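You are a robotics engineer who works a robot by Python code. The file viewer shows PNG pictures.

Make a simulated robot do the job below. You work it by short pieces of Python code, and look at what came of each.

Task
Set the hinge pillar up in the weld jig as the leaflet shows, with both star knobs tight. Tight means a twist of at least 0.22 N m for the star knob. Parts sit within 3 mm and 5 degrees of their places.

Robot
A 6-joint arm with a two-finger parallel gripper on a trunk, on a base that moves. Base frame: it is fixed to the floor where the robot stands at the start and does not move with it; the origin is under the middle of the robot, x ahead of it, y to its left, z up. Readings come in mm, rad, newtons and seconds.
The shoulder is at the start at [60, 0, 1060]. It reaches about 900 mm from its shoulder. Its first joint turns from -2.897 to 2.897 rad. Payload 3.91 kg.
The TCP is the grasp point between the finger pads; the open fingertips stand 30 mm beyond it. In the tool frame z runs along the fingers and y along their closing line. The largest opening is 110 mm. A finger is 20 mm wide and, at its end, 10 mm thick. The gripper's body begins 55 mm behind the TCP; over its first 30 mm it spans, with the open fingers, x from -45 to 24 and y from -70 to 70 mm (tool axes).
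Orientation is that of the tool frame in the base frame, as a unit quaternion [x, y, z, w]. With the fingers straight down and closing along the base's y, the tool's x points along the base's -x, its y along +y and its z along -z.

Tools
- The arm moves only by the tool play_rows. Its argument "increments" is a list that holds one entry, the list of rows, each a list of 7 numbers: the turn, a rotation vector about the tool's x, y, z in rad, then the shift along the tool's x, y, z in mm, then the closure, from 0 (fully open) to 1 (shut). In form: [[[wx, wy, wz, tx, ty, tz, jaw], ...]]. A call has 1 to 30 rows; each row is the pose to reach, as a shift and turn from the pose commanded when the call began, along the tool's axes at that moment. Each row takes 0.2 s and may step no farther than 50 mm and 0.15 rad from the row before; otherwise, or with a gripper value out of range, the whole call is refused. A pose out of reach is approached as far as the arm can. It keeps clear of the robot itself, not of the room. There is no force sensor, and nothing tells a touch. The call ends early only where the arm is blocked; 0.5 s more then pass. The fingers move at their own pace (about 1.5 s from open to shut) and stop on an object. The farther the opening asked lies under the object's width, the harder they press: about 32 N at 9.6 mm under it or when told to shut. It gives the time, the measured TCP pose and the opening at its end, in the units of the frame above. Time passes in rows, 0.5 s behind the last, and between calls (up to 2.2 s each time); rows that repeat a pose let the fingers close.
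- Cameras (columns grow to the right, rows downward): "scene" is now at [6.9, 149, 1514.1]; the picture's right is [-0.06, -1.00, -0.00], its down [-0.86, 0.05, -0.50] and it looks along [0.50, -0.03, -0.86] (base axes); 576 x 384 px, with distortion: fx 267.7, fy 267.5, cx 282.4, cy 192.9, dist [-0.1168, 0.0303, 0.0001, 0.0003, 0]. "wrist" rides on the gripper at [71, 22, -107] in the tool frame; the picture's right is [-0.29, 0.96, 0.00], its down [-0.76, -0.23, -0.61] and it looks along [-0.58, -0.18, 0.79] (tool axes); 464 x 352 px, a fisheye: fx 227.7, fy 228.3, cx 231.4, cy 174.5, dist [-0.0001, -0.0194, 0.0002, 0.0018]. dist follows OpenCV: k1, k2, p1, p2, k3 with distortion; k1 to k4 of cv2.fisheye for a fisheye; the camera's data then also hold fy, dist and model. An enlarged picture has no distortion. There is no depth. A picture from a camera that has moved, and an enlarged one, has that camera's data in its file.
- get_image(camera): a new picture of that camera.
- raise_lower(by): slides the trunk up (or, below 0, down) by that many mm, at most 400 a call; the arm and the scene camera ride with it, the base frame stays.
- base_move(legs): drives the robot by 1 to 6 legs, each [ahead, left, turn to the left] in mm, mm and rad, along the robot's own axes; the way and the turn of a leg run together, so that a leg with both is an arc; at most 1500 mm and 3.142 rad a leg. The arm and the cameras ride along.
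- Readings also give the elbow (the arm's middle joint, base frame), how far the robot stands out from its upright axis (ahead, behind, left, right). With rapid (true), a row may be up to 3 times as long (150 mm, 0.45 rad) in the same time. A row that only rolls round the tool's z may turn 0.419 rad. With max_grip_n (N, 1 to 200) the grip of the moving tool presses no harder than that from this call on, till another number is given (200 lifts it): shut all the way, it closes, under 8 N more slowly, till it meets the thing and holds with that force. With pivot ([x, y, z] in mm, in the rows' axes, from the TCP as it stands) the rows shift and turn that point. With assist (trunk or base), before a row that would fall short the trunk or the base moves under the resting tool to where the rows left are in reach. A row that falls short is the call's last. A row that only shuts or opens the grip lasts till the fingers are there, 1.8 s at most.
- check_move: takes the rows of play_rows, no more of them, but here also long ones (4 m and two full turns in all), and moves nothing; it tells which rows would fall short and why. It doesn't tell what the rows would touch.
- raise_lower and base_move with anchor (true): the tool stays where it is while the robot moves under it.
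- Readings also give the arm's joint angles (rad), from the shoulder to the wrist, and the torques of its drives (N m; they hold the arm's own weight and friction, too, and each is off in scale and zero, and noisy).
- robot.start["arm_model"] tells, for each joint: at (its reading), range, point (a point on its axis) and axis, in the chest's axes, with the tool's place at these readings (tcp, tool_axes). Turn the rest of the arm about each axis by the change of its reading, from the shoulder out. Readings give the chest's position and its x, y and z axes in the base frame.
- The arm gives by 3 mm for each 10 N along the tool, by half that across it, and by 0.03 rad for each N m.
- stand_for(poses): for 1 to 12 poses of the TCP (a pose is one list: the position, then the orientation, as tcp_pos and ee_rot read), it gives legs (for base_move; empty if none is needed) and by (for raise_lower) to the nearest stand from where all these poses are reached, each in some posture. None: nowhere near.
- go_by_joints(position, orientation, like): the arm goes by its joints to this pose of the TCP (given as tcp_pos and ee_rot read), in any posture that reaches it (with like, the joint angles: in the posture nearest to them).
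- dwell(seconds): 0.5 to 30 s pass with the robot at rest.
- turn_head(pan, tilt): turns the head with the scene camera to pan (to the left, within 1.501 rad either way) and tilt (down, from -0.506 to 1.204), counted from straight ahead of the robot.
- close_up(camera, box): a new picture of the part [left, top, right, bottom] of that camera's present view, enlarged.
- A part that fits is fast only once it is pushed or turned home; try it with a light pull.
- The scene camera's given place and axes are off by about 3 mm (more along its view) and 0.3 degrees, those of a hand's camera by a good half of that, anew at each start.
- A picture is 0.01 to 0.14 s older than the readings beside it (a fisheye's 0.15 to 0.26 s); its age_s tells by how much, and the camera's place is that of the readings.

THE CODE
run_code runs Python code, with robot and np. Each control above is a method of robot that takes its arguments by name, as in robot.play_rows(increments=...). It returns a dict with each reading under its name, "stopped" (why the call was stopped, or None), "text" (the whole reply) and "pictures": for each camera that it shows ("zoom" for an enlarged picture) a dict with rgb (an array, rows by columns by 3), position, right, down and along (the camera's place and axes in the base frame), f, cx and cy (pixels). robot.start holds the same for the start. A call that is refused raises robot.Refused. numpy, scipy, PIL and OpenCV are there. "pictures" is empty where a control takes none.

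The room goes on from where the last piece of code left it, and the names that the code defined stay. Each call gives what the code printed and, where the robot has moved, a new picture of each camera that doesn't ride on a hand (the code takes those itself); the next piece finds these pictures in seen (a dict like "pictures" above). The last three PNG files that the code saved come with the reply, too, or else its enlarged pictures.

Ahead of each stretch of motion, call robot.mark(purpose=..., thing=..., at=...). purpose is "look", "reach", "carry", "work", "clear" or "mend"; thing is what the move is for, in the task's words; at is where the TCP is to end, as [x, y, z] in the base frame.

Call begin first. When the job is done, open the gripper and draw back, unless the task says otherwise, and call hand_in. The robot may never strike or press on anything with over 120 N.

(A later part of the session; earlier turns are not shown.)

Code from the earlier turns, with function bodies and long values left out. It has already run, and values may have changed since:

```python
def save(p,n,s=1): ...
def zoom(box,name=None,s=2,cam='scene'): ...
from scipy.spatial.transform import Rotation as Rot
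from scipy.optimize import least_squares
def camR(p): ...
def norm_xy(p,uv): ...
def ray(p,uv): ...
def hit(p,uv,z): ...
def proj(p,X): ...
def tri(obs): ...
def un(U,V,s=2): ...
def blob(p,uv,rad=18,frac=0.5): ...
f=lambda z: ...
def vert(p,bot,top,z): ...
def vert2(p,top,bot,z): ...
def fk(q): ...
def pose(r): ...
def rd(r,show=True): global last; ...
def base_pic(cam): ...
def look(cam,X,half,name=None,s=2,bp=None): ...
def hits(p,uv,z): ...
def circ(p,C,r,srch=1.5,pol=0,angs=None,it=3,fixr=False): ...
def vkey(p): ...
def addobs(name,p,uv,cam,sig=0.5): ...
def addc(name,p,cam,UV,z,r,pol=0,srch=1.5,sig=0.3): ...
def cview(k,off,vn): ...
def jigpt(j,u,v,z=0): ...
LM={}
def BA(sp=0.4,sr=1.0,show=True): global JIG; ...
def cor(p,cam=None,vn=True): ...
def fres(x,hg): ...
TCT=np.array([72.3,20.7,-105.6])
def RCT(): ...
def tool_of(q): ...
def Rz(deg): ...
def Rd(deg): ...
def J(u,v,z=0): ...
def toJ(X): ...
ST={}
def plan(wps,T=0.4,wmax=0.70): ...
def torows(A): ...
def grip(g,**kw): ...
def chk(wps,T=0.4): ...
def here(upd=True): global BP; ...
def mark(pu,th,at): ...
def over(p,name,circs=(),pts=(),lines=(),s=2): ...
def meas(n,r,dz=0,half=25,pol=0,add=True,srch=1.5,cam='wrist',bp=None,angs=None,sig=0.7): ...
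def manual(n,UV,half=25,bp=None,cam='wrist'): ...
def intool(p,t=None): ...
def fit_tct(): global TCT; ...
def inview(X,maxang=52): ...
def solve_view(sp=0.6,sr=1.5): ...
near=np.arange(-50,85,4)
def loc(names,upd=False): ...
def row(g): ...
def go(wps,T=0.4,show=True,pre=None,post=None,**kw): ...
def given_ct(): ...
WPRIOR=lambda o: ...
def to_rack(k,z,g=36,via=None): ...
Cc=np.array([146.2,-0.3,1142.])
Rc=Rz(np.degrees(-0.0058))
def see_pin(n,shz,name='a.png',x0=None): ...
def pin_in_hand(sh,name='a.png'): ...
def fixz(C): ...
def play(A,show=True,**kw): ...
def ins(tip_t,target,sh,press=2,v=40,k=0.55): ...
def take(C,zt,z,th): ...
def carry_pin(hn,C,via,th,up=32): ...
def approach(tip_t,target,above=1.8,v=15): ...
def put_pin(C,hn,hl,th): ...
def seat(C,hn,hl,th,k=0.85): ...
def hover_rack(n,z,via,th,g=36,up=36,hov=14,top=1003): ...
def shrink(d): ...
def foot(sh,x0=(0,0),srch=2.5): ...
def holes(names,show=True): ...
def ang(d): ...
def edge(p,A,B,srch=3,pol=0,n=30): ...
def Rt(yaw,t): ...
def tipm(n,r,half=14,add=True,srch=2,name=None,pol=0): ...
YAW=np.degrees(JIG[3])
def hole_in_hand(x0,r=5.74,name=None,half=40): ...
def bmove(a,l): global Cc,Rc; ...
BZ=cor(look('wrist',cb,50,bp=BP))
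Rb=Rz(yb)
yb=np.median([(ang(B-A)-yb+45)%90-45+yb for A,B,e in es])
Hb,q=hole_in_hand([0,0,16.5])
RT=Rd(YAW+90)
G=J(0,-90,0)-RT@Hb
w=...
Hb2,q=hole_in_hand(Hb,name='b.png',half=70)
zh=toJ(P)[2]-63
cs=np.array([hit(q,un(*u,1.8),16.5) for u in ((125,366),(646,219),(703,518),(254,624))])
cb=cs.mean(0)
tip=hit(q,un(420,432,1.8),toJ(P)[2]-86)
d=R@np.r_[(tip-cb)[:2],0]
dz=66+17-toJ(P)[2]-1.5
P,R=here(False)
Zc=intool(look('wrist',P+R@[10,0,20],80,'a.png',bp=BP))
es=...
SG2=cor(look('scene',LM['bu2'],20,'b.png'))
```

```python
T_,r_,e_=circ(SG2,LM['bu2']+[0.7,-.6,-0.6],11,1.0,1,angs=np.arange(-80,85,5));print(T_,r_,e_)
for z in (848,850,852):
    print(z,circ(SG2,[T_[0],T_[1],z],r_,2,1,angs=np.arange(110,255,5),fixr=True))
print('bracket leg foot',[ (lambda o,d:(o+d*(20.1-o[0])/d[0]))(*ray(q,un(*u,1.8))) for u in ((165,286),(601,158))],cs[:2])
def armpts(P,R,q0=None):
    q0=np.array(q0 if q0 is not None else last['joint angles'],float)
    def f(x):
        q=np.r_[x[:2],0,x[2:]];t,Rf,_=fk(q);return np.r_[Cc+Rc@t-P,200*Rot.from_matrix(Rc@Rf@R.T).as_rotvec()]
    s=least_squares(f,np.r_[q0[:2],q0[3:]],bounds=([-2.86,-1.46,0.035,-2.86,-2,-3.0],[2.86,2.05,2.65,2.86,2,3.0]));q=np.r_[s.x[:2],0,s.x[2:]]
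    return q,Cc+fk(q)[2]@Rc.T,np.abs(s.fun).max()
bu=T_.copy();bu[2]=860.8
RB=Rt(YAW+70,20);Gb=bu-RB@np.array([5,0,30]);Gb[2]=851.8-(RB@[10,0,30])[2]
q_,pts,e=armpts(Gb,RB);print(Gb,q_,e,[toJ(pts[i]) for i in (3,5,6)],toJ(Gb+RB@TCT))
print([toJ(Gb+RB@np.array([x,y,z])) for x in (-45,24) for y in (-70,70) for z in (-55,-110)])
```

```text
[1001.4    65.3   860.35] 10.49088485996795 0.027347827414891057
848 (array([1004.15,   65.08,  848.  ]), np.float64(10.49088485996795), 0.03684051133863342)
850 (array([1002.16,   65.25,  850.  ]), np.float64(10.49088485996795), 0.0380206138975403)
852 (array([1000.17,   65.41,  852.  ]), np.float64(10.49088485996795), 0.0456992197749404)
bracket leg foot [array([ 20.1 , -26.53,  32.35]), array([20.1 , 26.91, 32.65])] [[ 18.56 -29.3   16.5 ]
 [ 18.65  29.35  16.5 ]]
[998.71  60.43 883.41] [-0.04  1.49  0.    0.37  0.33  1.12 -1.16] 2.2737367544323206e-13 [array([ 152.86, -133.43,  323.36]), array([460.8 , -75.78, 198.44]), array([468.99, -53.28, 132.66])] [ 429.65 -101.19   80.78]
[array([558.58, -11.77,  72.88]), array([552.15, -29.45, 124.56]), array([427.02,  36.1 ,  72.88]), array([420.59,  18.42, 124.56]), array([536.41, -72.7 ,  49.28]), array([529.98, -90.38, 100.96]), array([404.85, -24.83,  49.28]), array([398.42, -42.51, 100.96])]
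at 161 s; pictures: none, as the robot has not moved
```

```python
LE=np.linspace(J(213,8,-26),J(374,5,228),40)
LEAF=np.vstack([LE+Rz(YAW)@[0,v,0] for v in (0,30,60,120,200,300,420)])
def clear(A):
    q0=last['joint angles'];m1=m2=1e9;j4=9
    for a in A:
        P_=a[:3];R_=Rot.from_quat(a[3:7]).as_matrix();q0,pts,e=armpts(P_,R_,q0)
        seg=np.vstack([np.linspace(pts[3],pts[5],20),np.linspace(pts[5],P_-R_[:,2]*100,6)])
        body=np.array([P_+R_@[x,y,z] for x in(-60,0,30) for y in(-72,0,72) for z in(-55,-110)]+[P_+R_@[95,25,-110],P_+R_@[0,0,30]])
        m1=min(m1,np.linalg.norm(seg[:,None]-LEAF,axis=2).min());m2=min(m2,np.linalg.norm(body[:,None]-LEAF,axis=2).min());j4=min(j4,q0[3])
        if e>0.5:print('ik err',e)
    print('rows',len(A),'arm axis to leaflet %.0f, hand to leaflet %.0f, min elbow %.2f'%(m1,m2,j4),'end q',q0)
Gb=bu-RB@np.array([6,0,30]);Gb[2]=852-(RB@[10,0,30])[2]
ST['bp']=np.array([-0.8,-1.0,-1.5]);ST['bR']=Rot.from_rotvec([0.007,0.003,0.005]).as_matrix()
w=[dict(d=[0,0,58],v=130),dict(p=J(150,-105,135),g=55),dict(p=J(420,-85,100),R=RB,g=38),dict(p=Gb+Rz(YAW)@[-6,-12,52],v=130),dict(p=Gb+[0,0,16],v=70)]
clear(plan(w));chk(w)
```

```text
rows 21 arm axis to leaflet 93, hand to leaflet 27, min elbow 0.38 end q [-0.04  1.46  0.    0.38  0.32  1.13 -1.14]
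21 every row is in reach
at 161 s; pictures: scene
```

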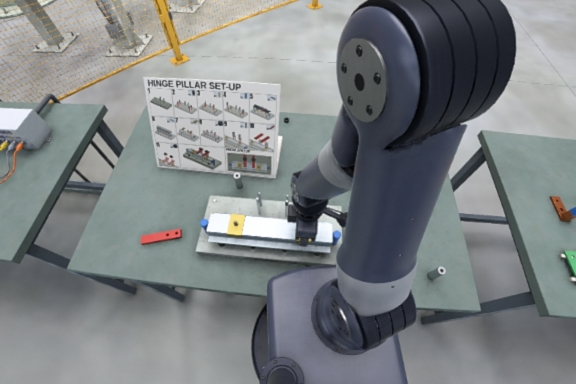

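```python
w=[dict(d=[0,0,58],v=130),dict(p=J(150,-125,132),g=55),dict(p=J(440,-105,85),R=RB,g=38),dict(p=Gb+Rz(YAW)@[-4,-14,42],v=130),dict(p=Gb+[0,0,16],v=70)]
clear(plan(w));mark('reach','black bushing',Gb)
go(w,pre=74)
P,R=here(False);print('tilt',Rot.from_matrix(R@RB.T).as_rotvec()*1e3)
UZ=cor(look('wrist',bu,40,bp=BP));c_,r_,e_=circ(UZ,bu,6.2,3,0);c_,r_,e_=circ(UZ,c_,6.2,0.7,0);print(c_-bu,r_,e_)
over(UZ,'a.png',[(c_,r_),(c_-[0,0,0.5],10.5),(c_-[0,0,9.8],10.5)]);save(BP,'b.png',2)
```

```text
rows 21 arm axis to leaflet 93, hand to leaflet 49, min elbow 0.38 end q [-0.04  1.46  0.    0.38  0.32  1.13 -1.14]
t 166.6 stop None tcp [997.3, 61.2, 900.1] [-0.502, 0.847, 0.086, 0.15] gap 38.1 
 q [-0.037, 1.443, 0.0, 0.415, 0.33, 1.115, -1.159] tau [1.08, -25.25, -0.14, -8.34, 0.25, -0.27, -0.23] chest [232.5, -19.3, 1142.2]
tool(cam) [997.29  61.77 900.84] J [483.16  -8.79  23.23] -read [-0.01  0.57  0.74] -cmd [-2.68 -0.48 -0.28] rot-cmd [ 4.87 -1.73  7.86] rot-read [ 1.51 -1.12 -0.2 ]
tilt [-2.11 -4.75  2.85]
[0.58 1.28 0.  ] 6.230075984792565 0.029892333300305385
at 167 s; pictures: scene, a.png, b.png
```

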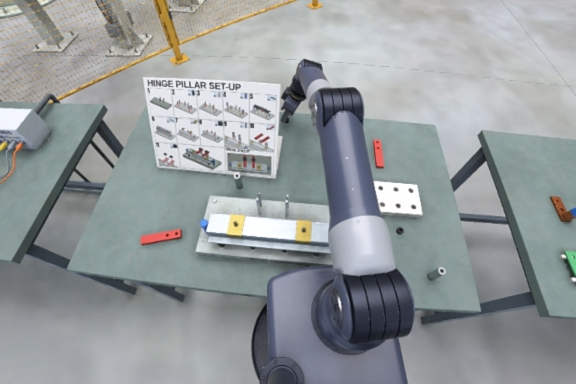

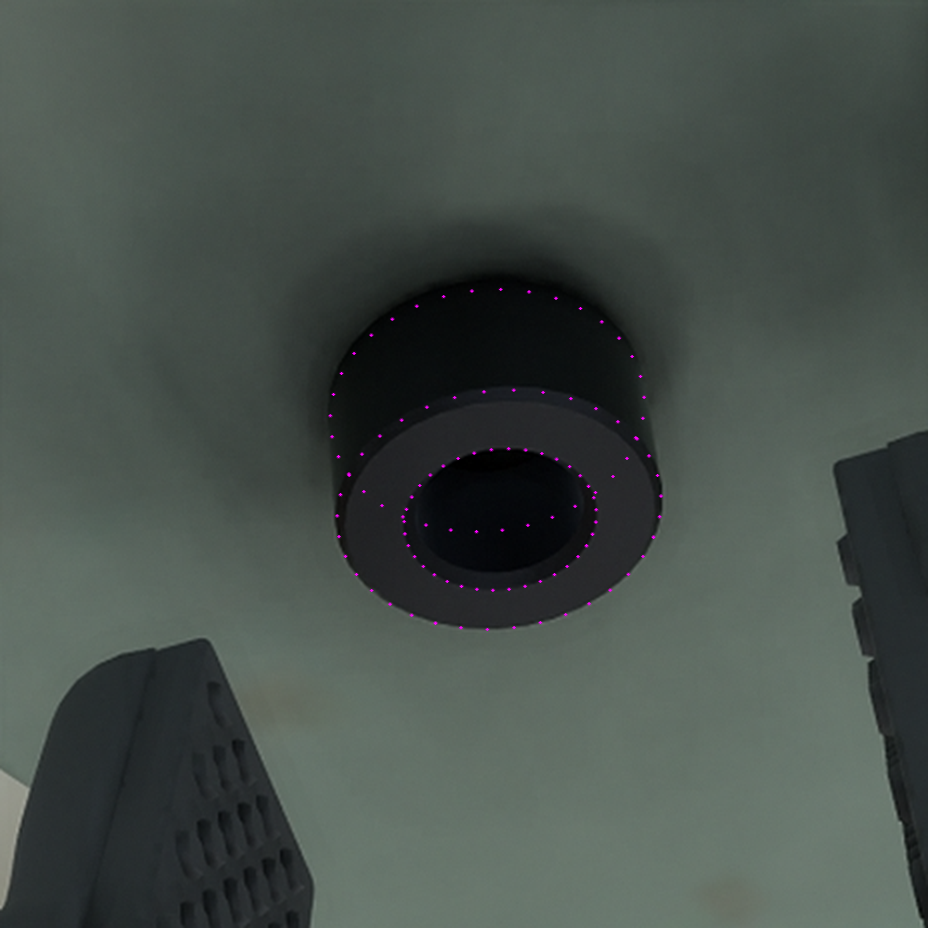

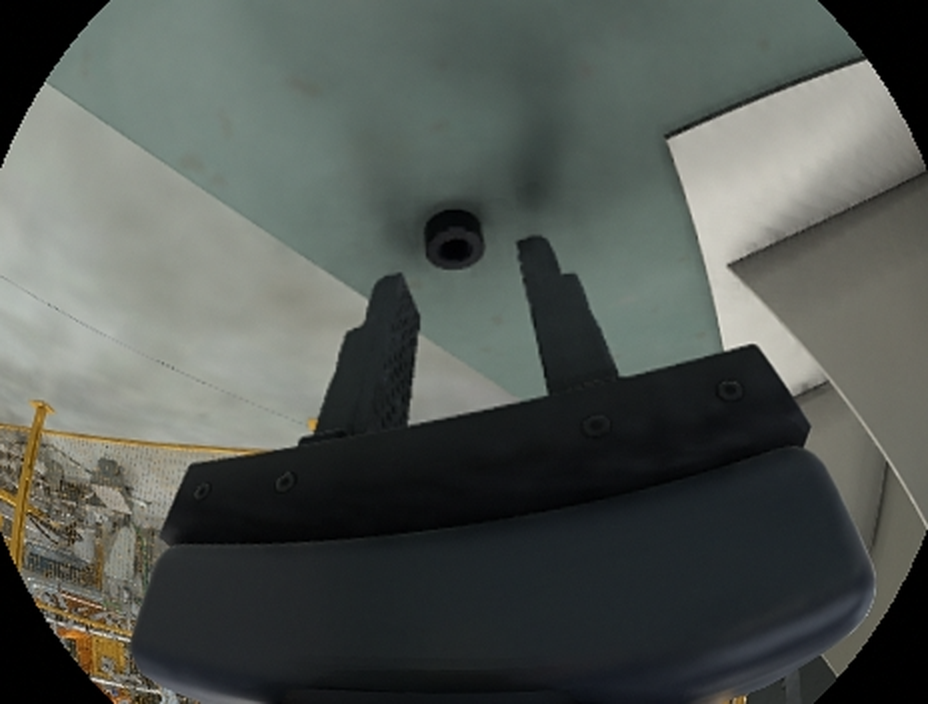

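```python
Gb=c_-R@np.array([5.5,0,30]);Gb[2]=851.7-(R@[10,0,30])[2]
d=Gb-P;d[2]=Gb[2]-900.5;print(d)
go([dict(d=[d[0]*.9,d[1]*.9,-6],v=30),dict(d=[0,0,d[2]+6],v=35)],T=0.3,post=0)
P,R=here(False)
UZ=cor(look('wrist',P+R@[5,0,24],36,bp=BP));c2,r_,e_=circ(UZ,c_,6.2,2.5,0);c2,r_,e_=circ(UZ,c2,6.2,0.7,0);print(c2-c_,r_,e_,R.T@(c2-P))
over(UZ,'a.png',[(c2,r_),(c2-[0,0,0.7],10.5),(c2-[0,0,11],10.5)]);UZ0=UZ
```

```text
[  2.11   0.41 -17.19]
t 168.5 stop None tcp [1000.9, 60.9, 883.4] [-0.501, 0.848, 0.086, 0.15] gap 18.6 
 q [-0.037, 1.487, 0.0, 0.375, 0.33, 1.114, -1.161] tau [0.77, -25.41, -0.06, -8.71, 0.21, -0.21, -0.19] chest [232.5, -19.3, 1142.2]
tool(cam) [1000.13   62.36  883.5 ] J [485.88  -7.77   5.89] -read [-0.77  1.46  0.1 ] -cmd [-1.73 -0.26 -0.42] rot-cmd [ 4.6  -0.06  9.42] rot-read [1.1  0.07 4.06]
[1.36 1.23 0.  ] 6.294912570588564 0.049945733226707034 [ 1.81 -0.12 23.49]
at 169 s; pictures: scene, a.png
```

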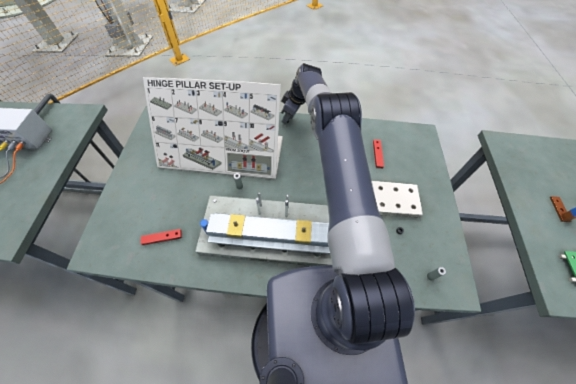

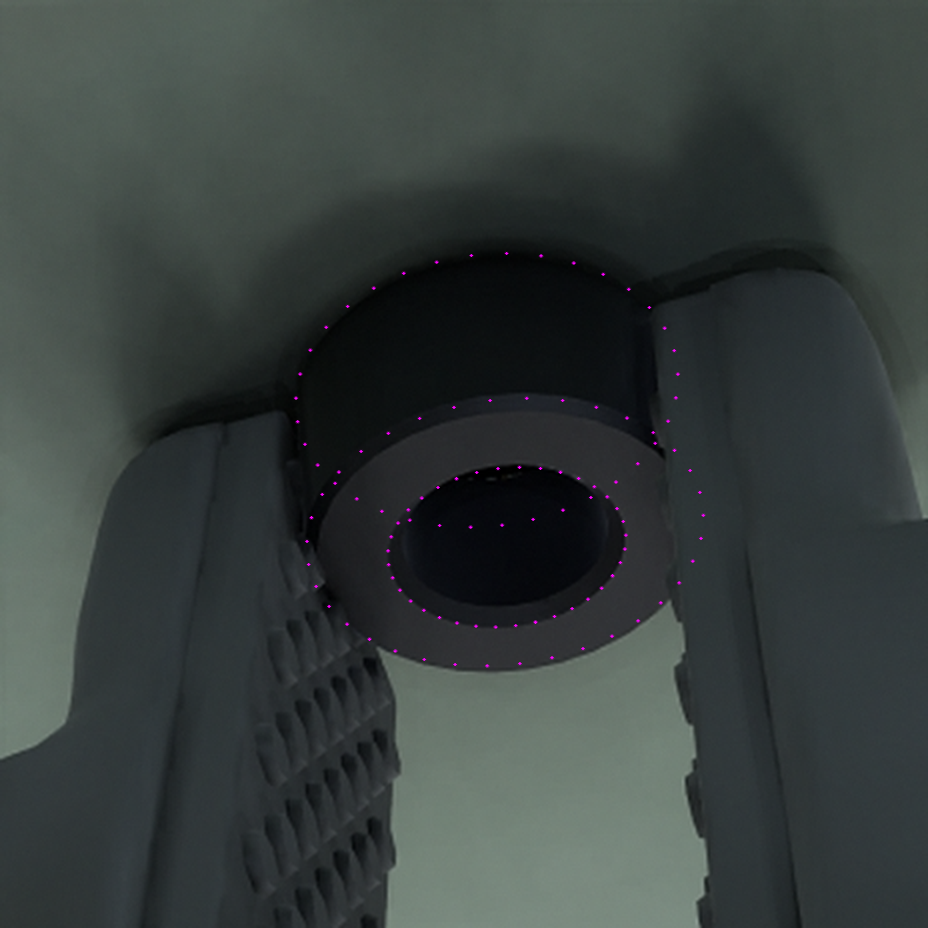

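```python
Hu=R.T@(c2-P);Au=R.T@np.array([0,0,1.])
G=J(0,90,0)-RB@(Hu-11.5*Au)     # bushing's bottom centre at the pin's axis, plate level
ST['bp']=np.array([-1.5,-1.2,-0.3]);ST['bR']=Rot.from_rotvec([0.006,0.002,0.006]).as_matrix()
w=[dict(d=[0,0,22],v=70),dict(p=Gb+Rz(YAW)@[-8,-22,45],v=120),dict(p=J(435,-105,88),v=180),dict(p=J(190,-105,140)),dict(p=G+Rz(YAW)@[10,-10,118],R=RB),dict(p=G+[0,0,106],v=90),dict(p=G+[0,0,91],v=45)]
clear(plan(w));mark('carry','black bushing',G+[0,0,66])
go(w)
P,R=here(False);print('tilt',Rot.from_matrix(R@RB.T).as_rotvec()*1e3)
UZ=cor(look('wrist',P+R@[7,0,30],40,bp=BP))
c2,r_,e_=circ(UZ,P+R@Hu,6.25,1.5,0);print(R.T@(c2-P),r_,e_,toJ(c2))
over(UZ,'a.png',[(c2,r_),(c2-[0,0,0.7],10.5),(c2-[0,0,11],10.5),(J(0,90,66),5.7),(J(0,90,78),5)],pts=[J(0,90,86)])
```

```text
rows 22 arm axis to leaflet 92, hand to leaflet 49, min elbow 0.35 end q [-0.75  0.4   0.    2.13  0.36  0.3  -0.64]
t 174.1 stop None tcp [531.2, 227.0, 1002.7] [-0.501, 0.848, 0.087, 0.148] gap 18.6 
 q [-0.738, 0.393, 0.0, 2.147, 0.393, 0.293, -0.693] tau [0.68, -9.15, -0.01, -5.57, -0.11, -0.4, -0.17] chest [230.9, -18.7, 1142.4]
tool(cam) [ 530.86  227.23 1002.37] J [ -3.29  82.33 124.77] -read [-0.34  0.23 -0.33] -cmd [-2.8  -2.75 -0.73] rot-cmd [4.96 0.83 7.05] rot-read [ 2.76 -2.42  0.04]
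tilt [-1.04 -1.18  1.04]
[ 1.86 -0.22 23.47] 6.290847458205555 0.05222599666461836 [ -0.91  88.13 102.07]
at 174 s; pictures: scene, a.png
```

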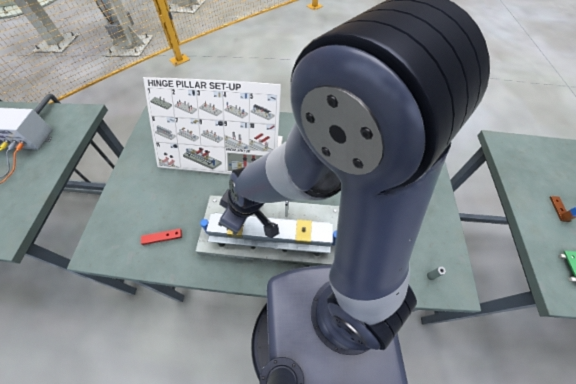

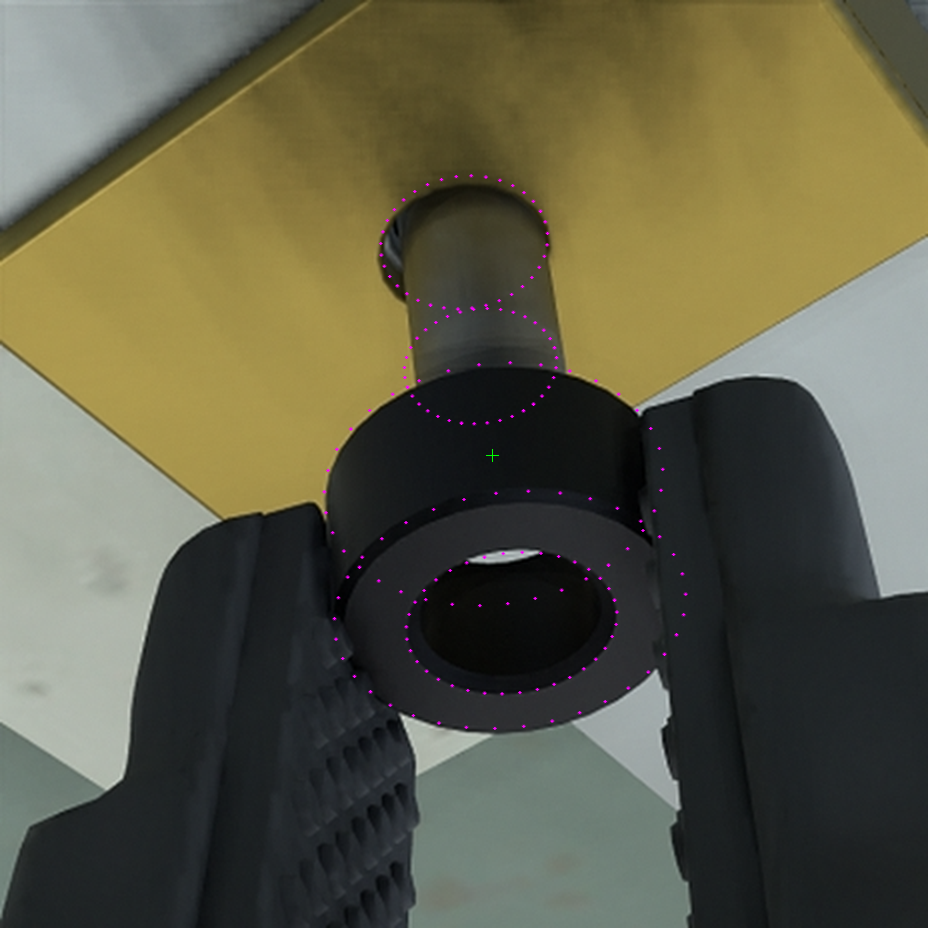

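```python
az=ang(UZ['position']-J(0,90,66));pc,_,e=circ(UZ,J(-0.3,90.8,66),5,0.8,0,angs=az+np.arange(-80,81,5),fixr=True);print(toJ(pc),e)
bc,_,e=circ(UZ,c2-[0,0,11],10.5,0.8,1,angs=az+np.arange(-65,60,5),fixr=True);print(toJ(bc),e)
d=pc-bc;print(d);assert np.linalg.norm(d[:2])<4
mark('carry','black bushing',G+[0,0,66])
go([dict(d=[d[0]*.9,d[1]*.9,-4],v=15),dict(d=[0,0,-12],v=22)],T=0.3)
P,R=here(False)
UZ=cor(look('wrist',P+R@[7,0,30],40,bp=BP))
c3,r_,e_=circ(UZ,P+R@Hu,6.25,1.0,0);print(R.T@(c3-P),r_,e_,toJ(c3))
over(UZ,'a.png',[(c3,r_),(c3-[0,0,0.7],10.5),(c3-[0,0,11],10.5)],pts=[J(0,90,86)])
```

```text
[-0.19 90.02 66.  ] 0.10667227252342038
[-0.77 88.45 91.07] 0.016691618243964257
[  0.82   1.46 -25.07]
t 175.6 stop None tcp [532.4, 227.5, 987.3] [-0.501, 0.848, 0.089, 0.15] gap 18.6 
 q [-0.738, 0.447, 0.0, 2.15, 0.49, 0.241, -0.796] tau [1.76, -9.61, -0.03, -3.61, -0.18, -0.07, -0.18] chest [230.9, -18.5, 1142.4]
tool(cam) [532.18 227.98 986.58] J [ -2.09  83.28 108.97] -read [-0.22  0.48 -0.72] -cmd [-2.21 -3.31 -0.52] rot-cmd [7.52 3.73 6.45] rot-read [-0.08  1.88 -0.79]
[ 1.9  -0.21 23.46] 6.312682660498476 0.06267073497495357 [ 0.19 89.1  86.28]
at 176 s; pictures: scene, a.png
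```

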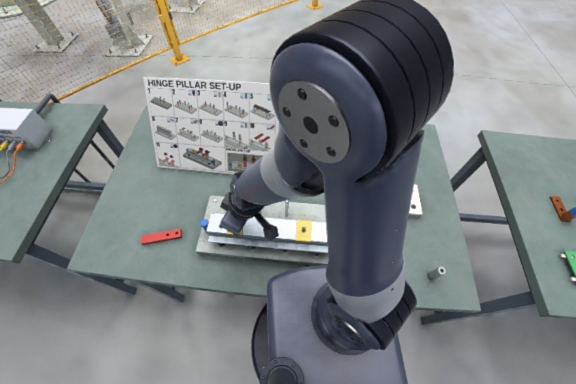

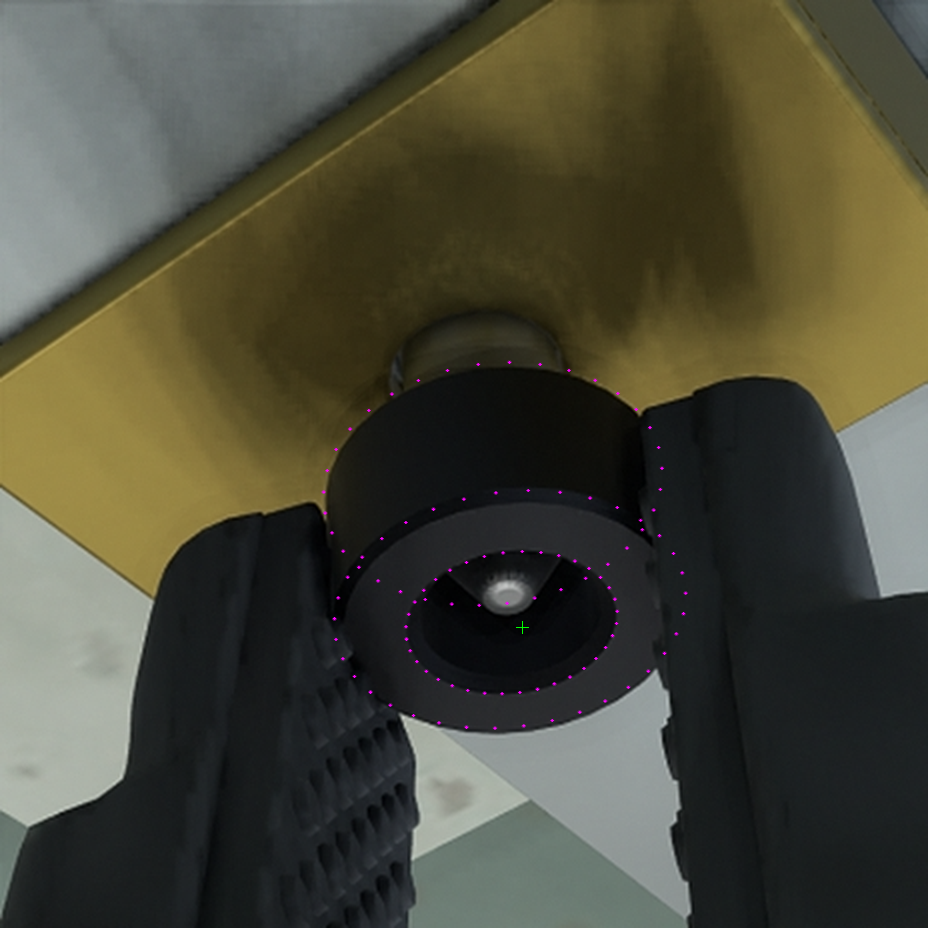

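```python
go([dict(d=[0,0,-11],v=25)],T=0.3)
P,R=here(False)
UZ=cor(look('wrist',P+R@[7,0,30],40,bp=BP))
c3,r_,e_=circ(UZ,P+R@Hu,6.25,1.0,0);print(R.T@(c3-P),r_,e_,toJ(c3))
over(UZ,'a.png',[(c3,r_),(c3-[0,0,11],10.5)],pts=[J(0,90,86)])
```

```text
t 176.6 stop None tcp [532.2, 229.3, 976.7] [-0.501, 0.848, 0.086, 0.15] gap 18.6 
 q [-0.744, 0.48, 0.0, 2.154, 0.564, 0.204, -0.866] tau [0.59, -8.16, -0.2, -2.68, 0.03, 0.4, -0.33] chest [231.1, -18.6, 1142.5]
tool(cam) [531.67 229.19 977.45] J [-2.79 84.4  99.84] -read [-0.53 -0.11  0.75] -cmd [-2.73 -2.1   1.35] rot-cmd [ 5.72 -2.28  8.62] rot-read [ 3.23 -1.14  2.26]
[ 1.92 -0.21 23.45] 6.288308142945779 0.054514678769531866 [-0.38 90.18 77.16]
at 177 s; pictures: scene, a.png
```

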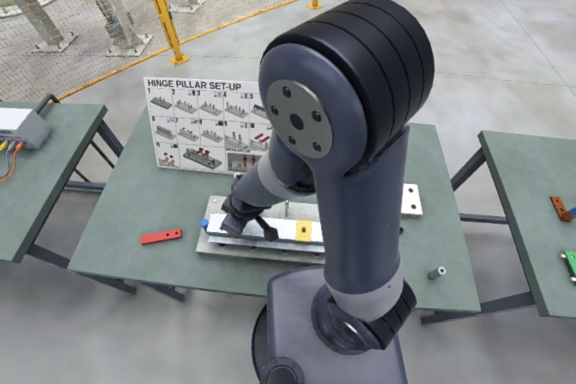

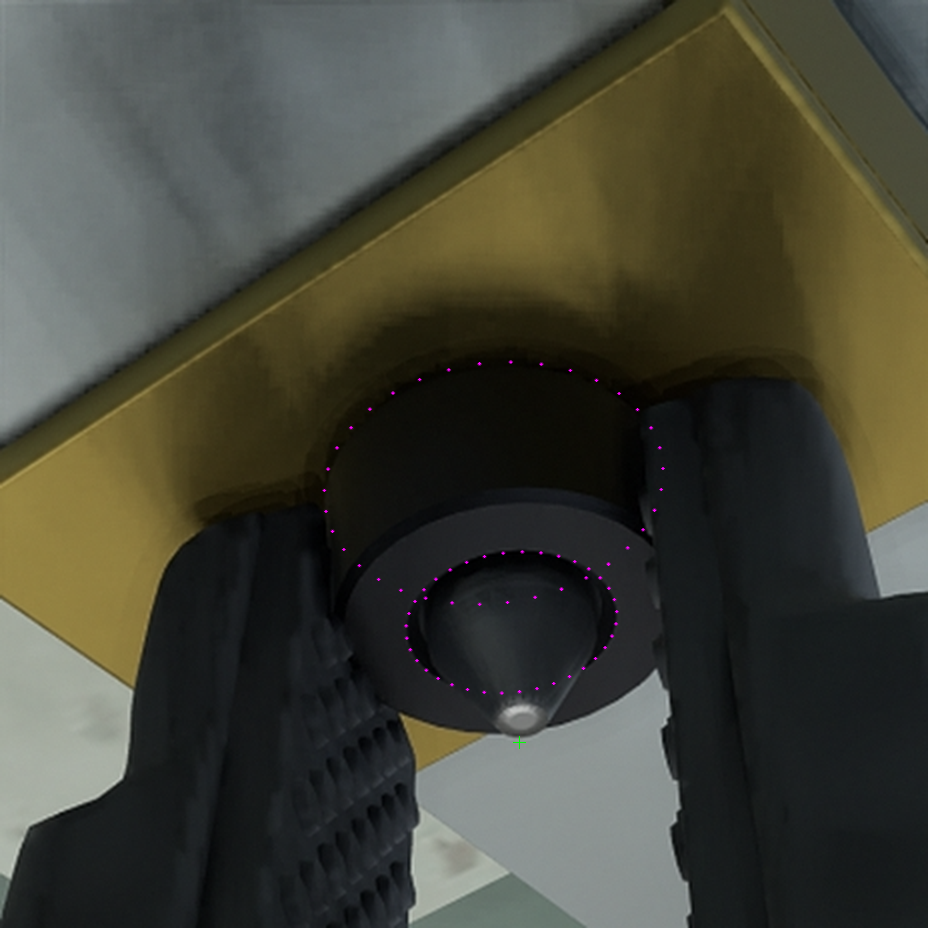

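```python
bu=LM['bu1'].copy();print(bu)
w=[dict(d=[0,0,45],v=110),dict(p=J(70,-60,140),R=Rt(YAW+40,8)),dict(p=[bu[0]+86,bu[1]-20,965],R=Rd(YAW),g=38)]
clear(plan(w));mark('reach','black bushing',[bu[0],bu[1],881.7])
go(w,pre=36)
r=bmove(-86,20)
P,R=here(False);print('tilt',Rot.from_matrix(R@Rd(YAW).T).as_rotvec()*1e3)
q,c_,r_=meas('bu1',6.2,srch=2.5,add=False);over(q,'a.png',[(c_,r_)],s=1.3)
SJ=cor(look('scene',J(20,0,60),50,'c.png'))
```

```text
[ 522.71 -247.37  860.69]
rows 16 arm axis to leaflet 281, hand to leaflet 190, min elbow 1.75 end q [ 0.65  0.68  0.    1.75 -0.01  0.71 -0.49]
t 181.7 stop None tcp [610.6, -269.8, 962.9] [0.077, 0.997, -0.001, 0.0] gap 37.6 
 q [0.656, 0.688, 0.0, 1.744, -0.002, 0.707, -0.506] tau [0.71, -15.08, 0.03, -5.25, -0.14, -0.09, -0.17] chest [230.7, -20.6, 1142.3]
t 182.9 stop None tcp [527.2, -249.5, 960.8] [0.077, 0.997, -0.001, 0.0] gap 37.6 
 q [0.656, 0.688, 0.0, 1.744, 0.0, 0.707, -0.506] tau [0.67, -14.65, -0.14, -5.86, -0.18, 0.03, -0.15] chest [148.1, -1.1, 1142.2]
chest moved [-82.6  19.5  -0.1] odo [-86.6  14.1   0. ] dyaw 0.0
tool(cam) [ 527.39 -249.77  962.54] J [  67.26 -389.44   84.93] -read [ 0.19 -0.27  1.74] -cmd [-0.22 -3.1  -2.76] rot-cmd [6.07 0.3  5.48] rot-read [ 2.07 -1.86 -1.98]
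tilt [ 0.08 -1.7  -0.52]
bu1 d [2.09 0.3  0.  ] r 6.16 e 0.01
at 183 s; pictures: scene, a.png, c.png
```

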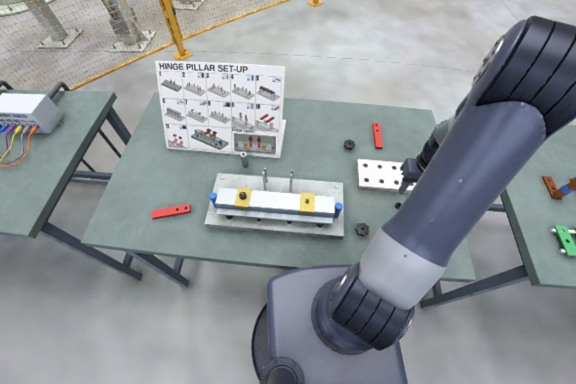

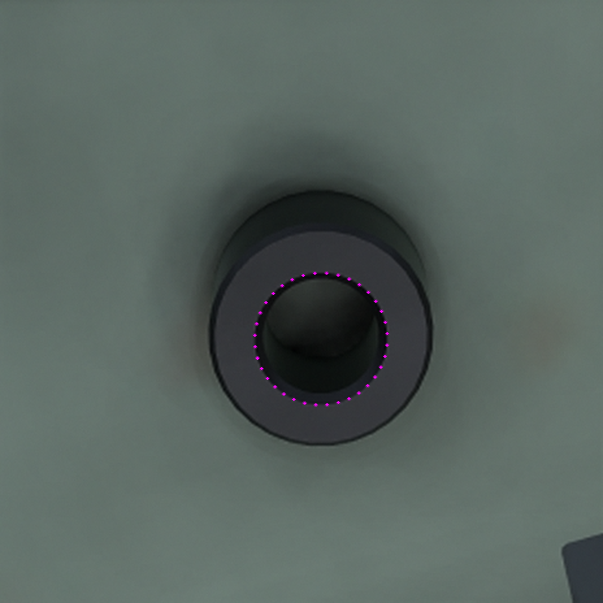

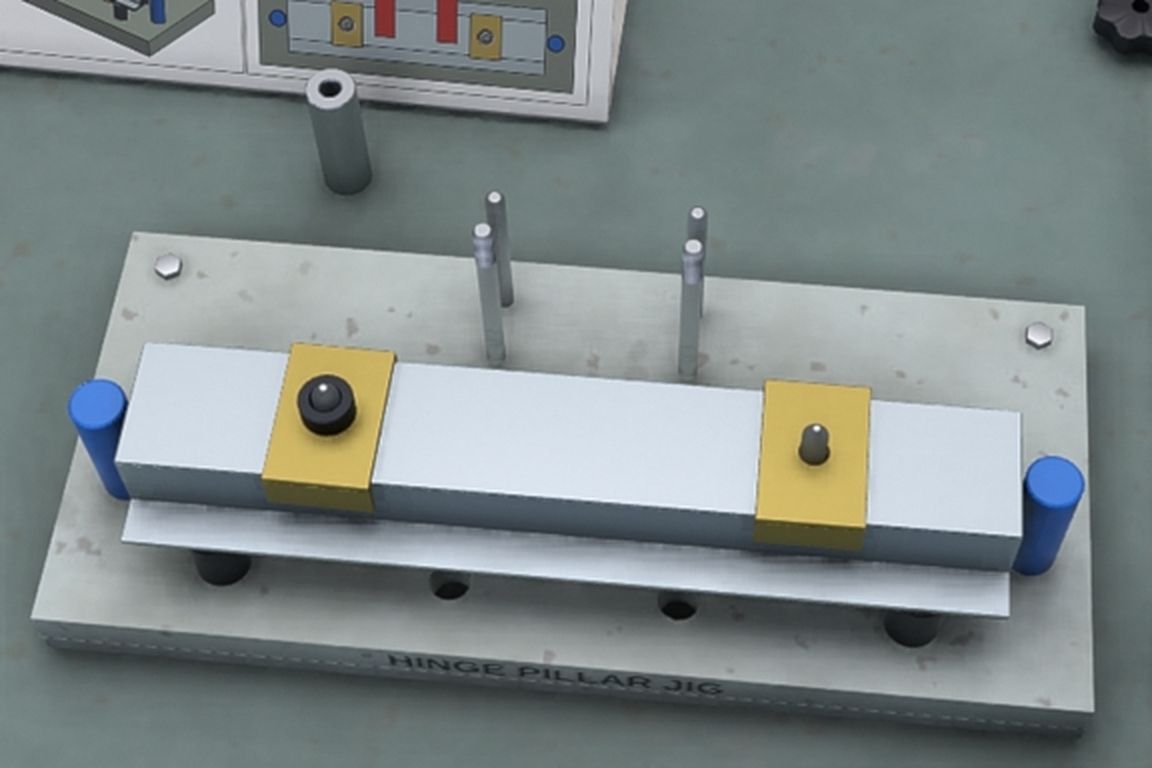

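```python
d=c_-P;zt=np.mean([P[2],last['tcp_pos'][2]])
go([dict(d=[d[0],d[1],-40],v=130),dict(d=[0,0,892-zt+40],v=80)])
P,R=here(False);zt=np.mean([P[2],last['tcp_pos'][2],(Cc+Rc@fk(last['joint angles'])[0])[2]-0.5]);print(zt)
q=intool(look('wrist',P+R@[0,0,32],36,bp=BP));c2,r_,e_=circ(q,[0,0,zt-860.8],6.22,3,0);c2,r_,e_=circ(q,c2,6.22,0.6,0);print(c2,r_,e_)
over(q,'a.png',[(c2,r_),(c2+[0,0,0.7],10.5),(c2+[0,0,11],10.5)],s=1.6)
```

```text
t 184.4 stop None tcp [522.4, -247.0, 892.8] [0.077, 0.997, -0.001, 0.0] gap 37.6 
 q [0.656, 0.857, 0.0, 1.754, -0.002, 0.529, -0.506] tau [1.19, -15.59, -0.07, -4.64, -0.17, -0.13, -0.25] chest [146.5, -1.4, 1141.3]
tool(cam) [ 522.94 -248.69  891.81] J [  62.69 -389.06   14.2 ] -read [ 0.54 -1.69 -0.99] -cmd [-2.08 -4.72 -3.82] rot-cmd [4.23 0.2  6.68] rot-read [ 0.23 -1.96 -0.78]
892.4484102312427
[ 0.43  0.29 31.65] 6.110035387031873 0.008800700557047847
at 184 s; pictures: scene, a.png
```

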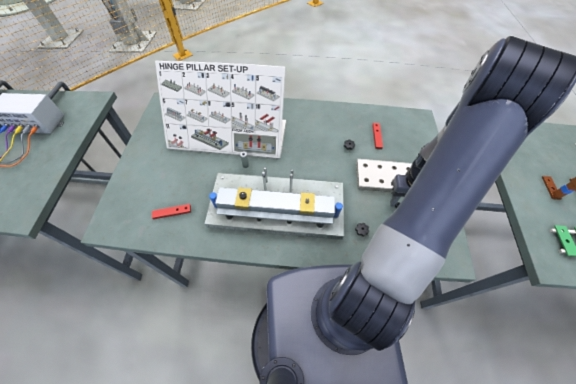

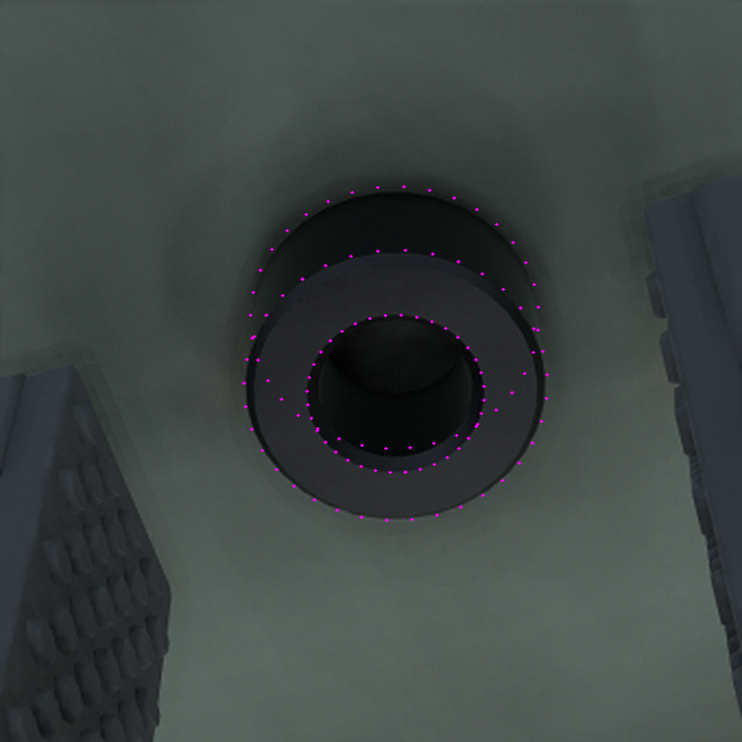

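```python
go([dict(d=[0,0,-10.9],v=40)],T=0.3,post=0)
P,R=here(False);assert 17<last['finger_gap']<22
q=intool(look('wrist',P+R@[0,0,24],36,bp=BP));c2,r_,e_=circ(q,[0,0,21],6.15,2,0);c2,r_,e_=circ(q,c2,6.15,0.6,0);print(c2,r_,e_)
Hu=c2.copy();G=J(0,-90,0)-Rd(YAW)@(Hu+[0,0,11.5])
ST['bp']=np.array([-1.8,-3.3,-2.3]);ST['bR']=Rot.from_rotvec([0.0048,0.0005,0.006]).as_matrix()
mark('carry','black bushing',G+[0,0,66])
go([dict(d=[0,0,25],v=90),dict(p=J(40,-290,125),R=Rd(YAW)),dict(p=G+Rz(YAW)@[2,-12,122]),dict(p=G+[0,0,106],v=90),dict(p=G+[0,0,90],v=45)])
P,R=here(False)
UZ=cor(look('wrist',P+R@[0,0,34],40,bp=BP))
c2,r_,e_=circ(UZ,P+R@Hu,6.15,1.5,0);print(R.T@(c2-P),r_,e_,toJ(c2))
over(UZ,'a.png',[(c2,r_),(c2-[0,0,11],10.4),(J(0,-90,66),5.7)],pts=[J(0,-90,86)])
```

```text
t 186.0 stop None tcp [522.4, -245.0, 881.4] [0.077, 0.997, -0.001, 0.0] gap 19.7 
 q [0.653, 0.887, 0.0, 1.751, -0.002, 0.504, -0.501] tau [0.98, -16.33, -0.03, -4.26, -0.08, -0.06, -0.23] chest [146.5, -1.5, 1141.3]
tool(cam) [ 522.62 -246.26  881.23] J [  62.   -386.71    3.62] -read [ 0.22 -1.26 -0.17] -cmd [-2.4  -2.29 -3.5 ] rot-cmd [5.53 0.81 5.03] rot-read [ 1.53 -1.35 -2.42]
[ 0.43  0.07 21.  ] 6.179801248485575 0.009186577032854082
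t 189.8 stop None tcp [507.5, 54.6, 1000.1] [0.077, 0.997, -0.001, 0.0] gap 19.7 
 q [-0.192, 0.414, 0.0, 2.056, -0.002, 0.67, 0.344] tau [1.05, -9.69, -0.2, -5.2, -0.09, -0.14, -0.19] chest [147.0, -0.2, 1142.5]
tool(cam) [506.28  56.62 999.4 ] J [ -1.11 -90.02 121.79] -read [-1.22  2.02 -0.7 ] -cmd [-3.32 -3.02 -3.01] rot-cmd [ 1.65 -0.48  7.54] rot-read [-1.15 -1.15  0.08]
[ 0.11  0.02 21.  ] 5.98082151125064 0.07936397725465927 [ -1.19 -90.07 100.79]
at 190 s; pictures: scene, a.png
```

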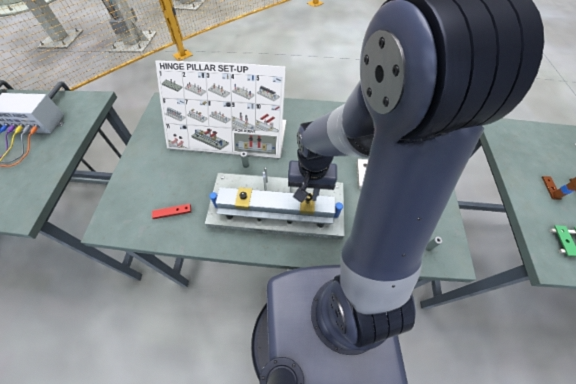

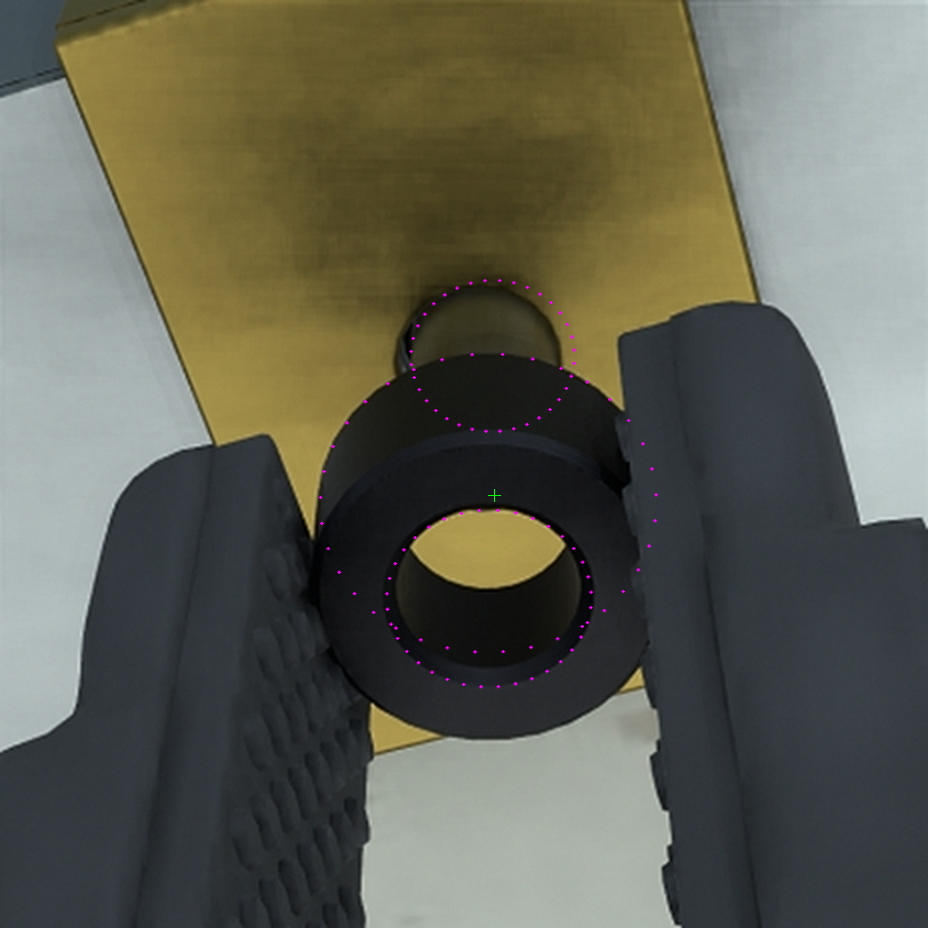

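```python
az=ang(UZ['position']-J(0,-90,66));pc,_,e=circ(UZ,J(-0.2,-90.6,66),5.1,0.7,0,angs=az+np.arange(-75,76,5),fixr=True);print(toJ(pc),e)
bc=P+R@(Hu+[0,0,11]);d=pc-bc;print(toJ(bc),d);assert np.linalg.norm(d[:2])<3
tipm('studR',3,pol=-1,add=False)
mark('carry','black bushing',G+[0,0,66])
go([dict(d=[d[0]*.85,d[1]*.85,-3],v=15),dict(d=[0,0,-22],v=25)],T=0.3)
P,R=here(False)
UZ=cor(look('wrist',P+R@[0,0,24],40,bp=BP))
c3=P+R@Hu;print(toJ(c3))
over(UZ,'a.png',[(c3,6.15),(c3-[0,0,11],10.4)],pts=[c3+[0,0,8]])
```

```text
[ -0.53 -90.6   66.  ] 0.11759827849873172
[ -1.49 -90.05  89.79] [  0.87  -0.69 -23.79]
studR [-0.36  1.07  0.  ] r 3.44 e 0.41
t 191.5 stop None tcp [507.4, 56.0, 976.5] [0.077, 0.997, -0.001, 0.001] gap 19.7 
 q [-0.192, 0.485, 0.0, 2.066, -0.002, 0.588, 0.344] tau [0.4, -10.44, -0.15, -3.87, -0.14, -0.03, -0.14] chest [147.0, -0.2, 1142.6]
tool(cam) [507.4   55.03 977.08] J [  0.24 -91.42  99.47] -read [ 0.   -0.97  0.58] -cmd [-2.93 -4.02 -0.33] rot-cmd [ 2.27 -0.5   8.19] rot-read [-0.38  0.82  0.73]
[ -0.15 -91.4   78.47]
at 192 s; pictures: scene, a.png
```

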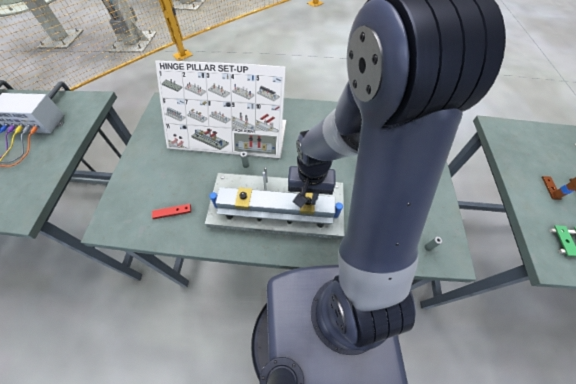

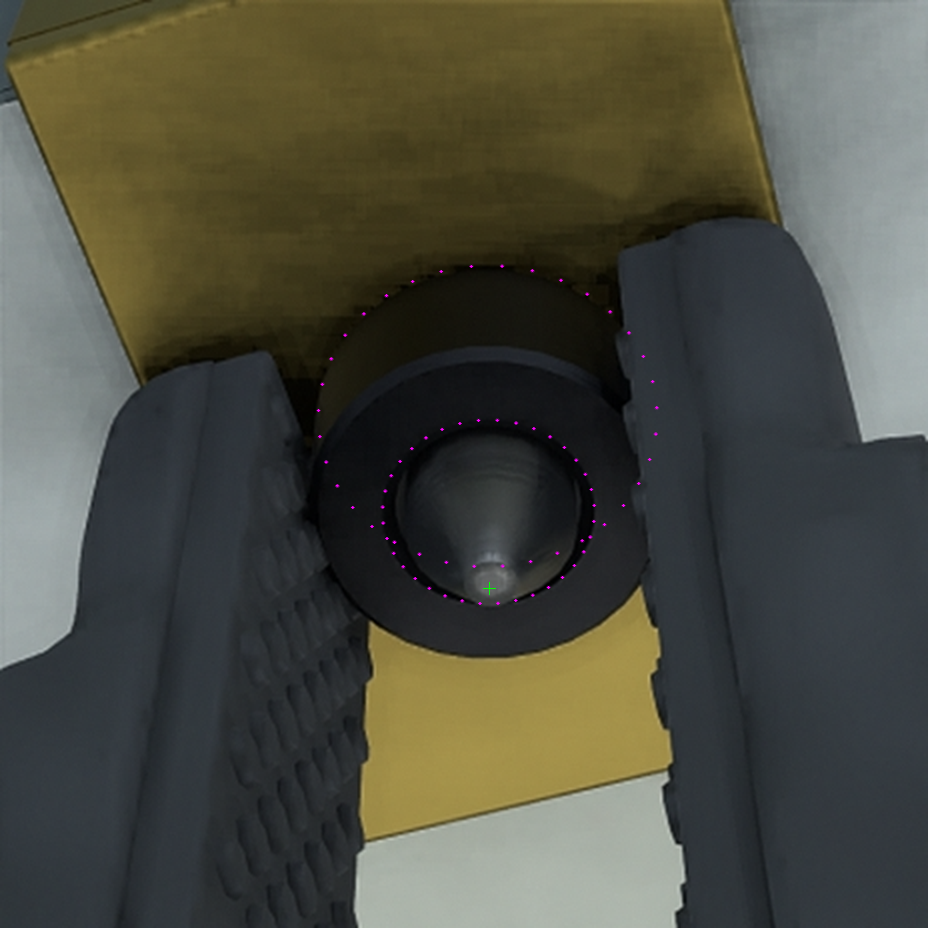

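```python
sp=LM['sp2'].copy();print(sp,LM['sp1'])
ST['bp']=np.array([-2.3,-3.3,-2.8]);ST['bR']=Rot.from_rotvec([0.0035,0.0,0.007]).as_matrix()
w=[dict(d=[0,0,38],v=110),dict(p=J(-10,-170,138)),dict(p=[sp[0]+4,sp[1]+14,990],R=Rd(YAW),g=40),dict(p=[sp[0],sp[1],968],v=130),dict(p=[sp[0],sp[1],948],v=80)]
clear(plan(w));mark('reach','spacer tube',[sp[0],sp[1],913.5])
go(w,pre=36)
P,R=here(False);zt=np.mean([P[2],last['tcp_pos'][2],(Cc+Rc@fk(last['joint angles'])[0])[2]-0.5]);print(zt,'tilt',Rot.from_matrix(R@Rd(YAW).T).as_rotvec()*1e3)
def spacer(zt,name='a.png',top=913.7):
    P,R=tool_of(cor(BP));z=zt-top
    q=intool(look('wrist',P+R@[0,0,z+20],44,bp=BP));c,r,e=circ(q,[0,0,z],10.5,3,0);c,r,e=circ(q,c,r,0.6,0)
    b,_,e2=circ(q,[c[0],c[1],z+63.3],11,1.2,0,angs=near,fixr=True);print('top',c,r,e,'foot',b,e2)
    over(q,name,[(c,r),(b,11)],s=1.8);return c,b
c,b=spacer(zt)
SJ=cor(look('scene',J(20,0,60),50,'c.png'))
```

```text
[ 379.1  -303.51  913.96] [713.91 240.22 913.35]
rows 14 arm axis to leaflet 316, hand to leaflet 228, min elbow 1.95 end q [ 1.04  0.63  0.    1.95 -0.    0.57 -0.88]
t 195.9 stop None tcp [381.5, -305.3, 949.2] [0.077, 0.997, 0.001, 0.0] gap 39.8 
 q [1.047, 0.639, 0.0, 1.929, 0.007, 0.576, -0.902] tau [0.47, -12.87, -0.19, -4.3, -0.08, -0.13, -0.14] chest [146.7, -1.1, 1142.0]
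tool(cam) [ 380.59 -305.14  947.64] J [ -69.17 -466.9    70.03] -read [-0.91  0.16 -1.56] -cmd [-0.8  -4.93 -3.16] rot-cmd [ 5.58 -4.05  8.23] rot-read [ 0.1  -3.89 -0.23]
948.3742146442834 tilt [ 2.09 -4.05  1.23]
top [ 2.41  1.88 34.67] 10.324889491846662 0.019812466762016534 foot [ 2.15  1.46 97.97] 0.07022329553294959
at 196 s; pictures: scene, a.png, c.png
```

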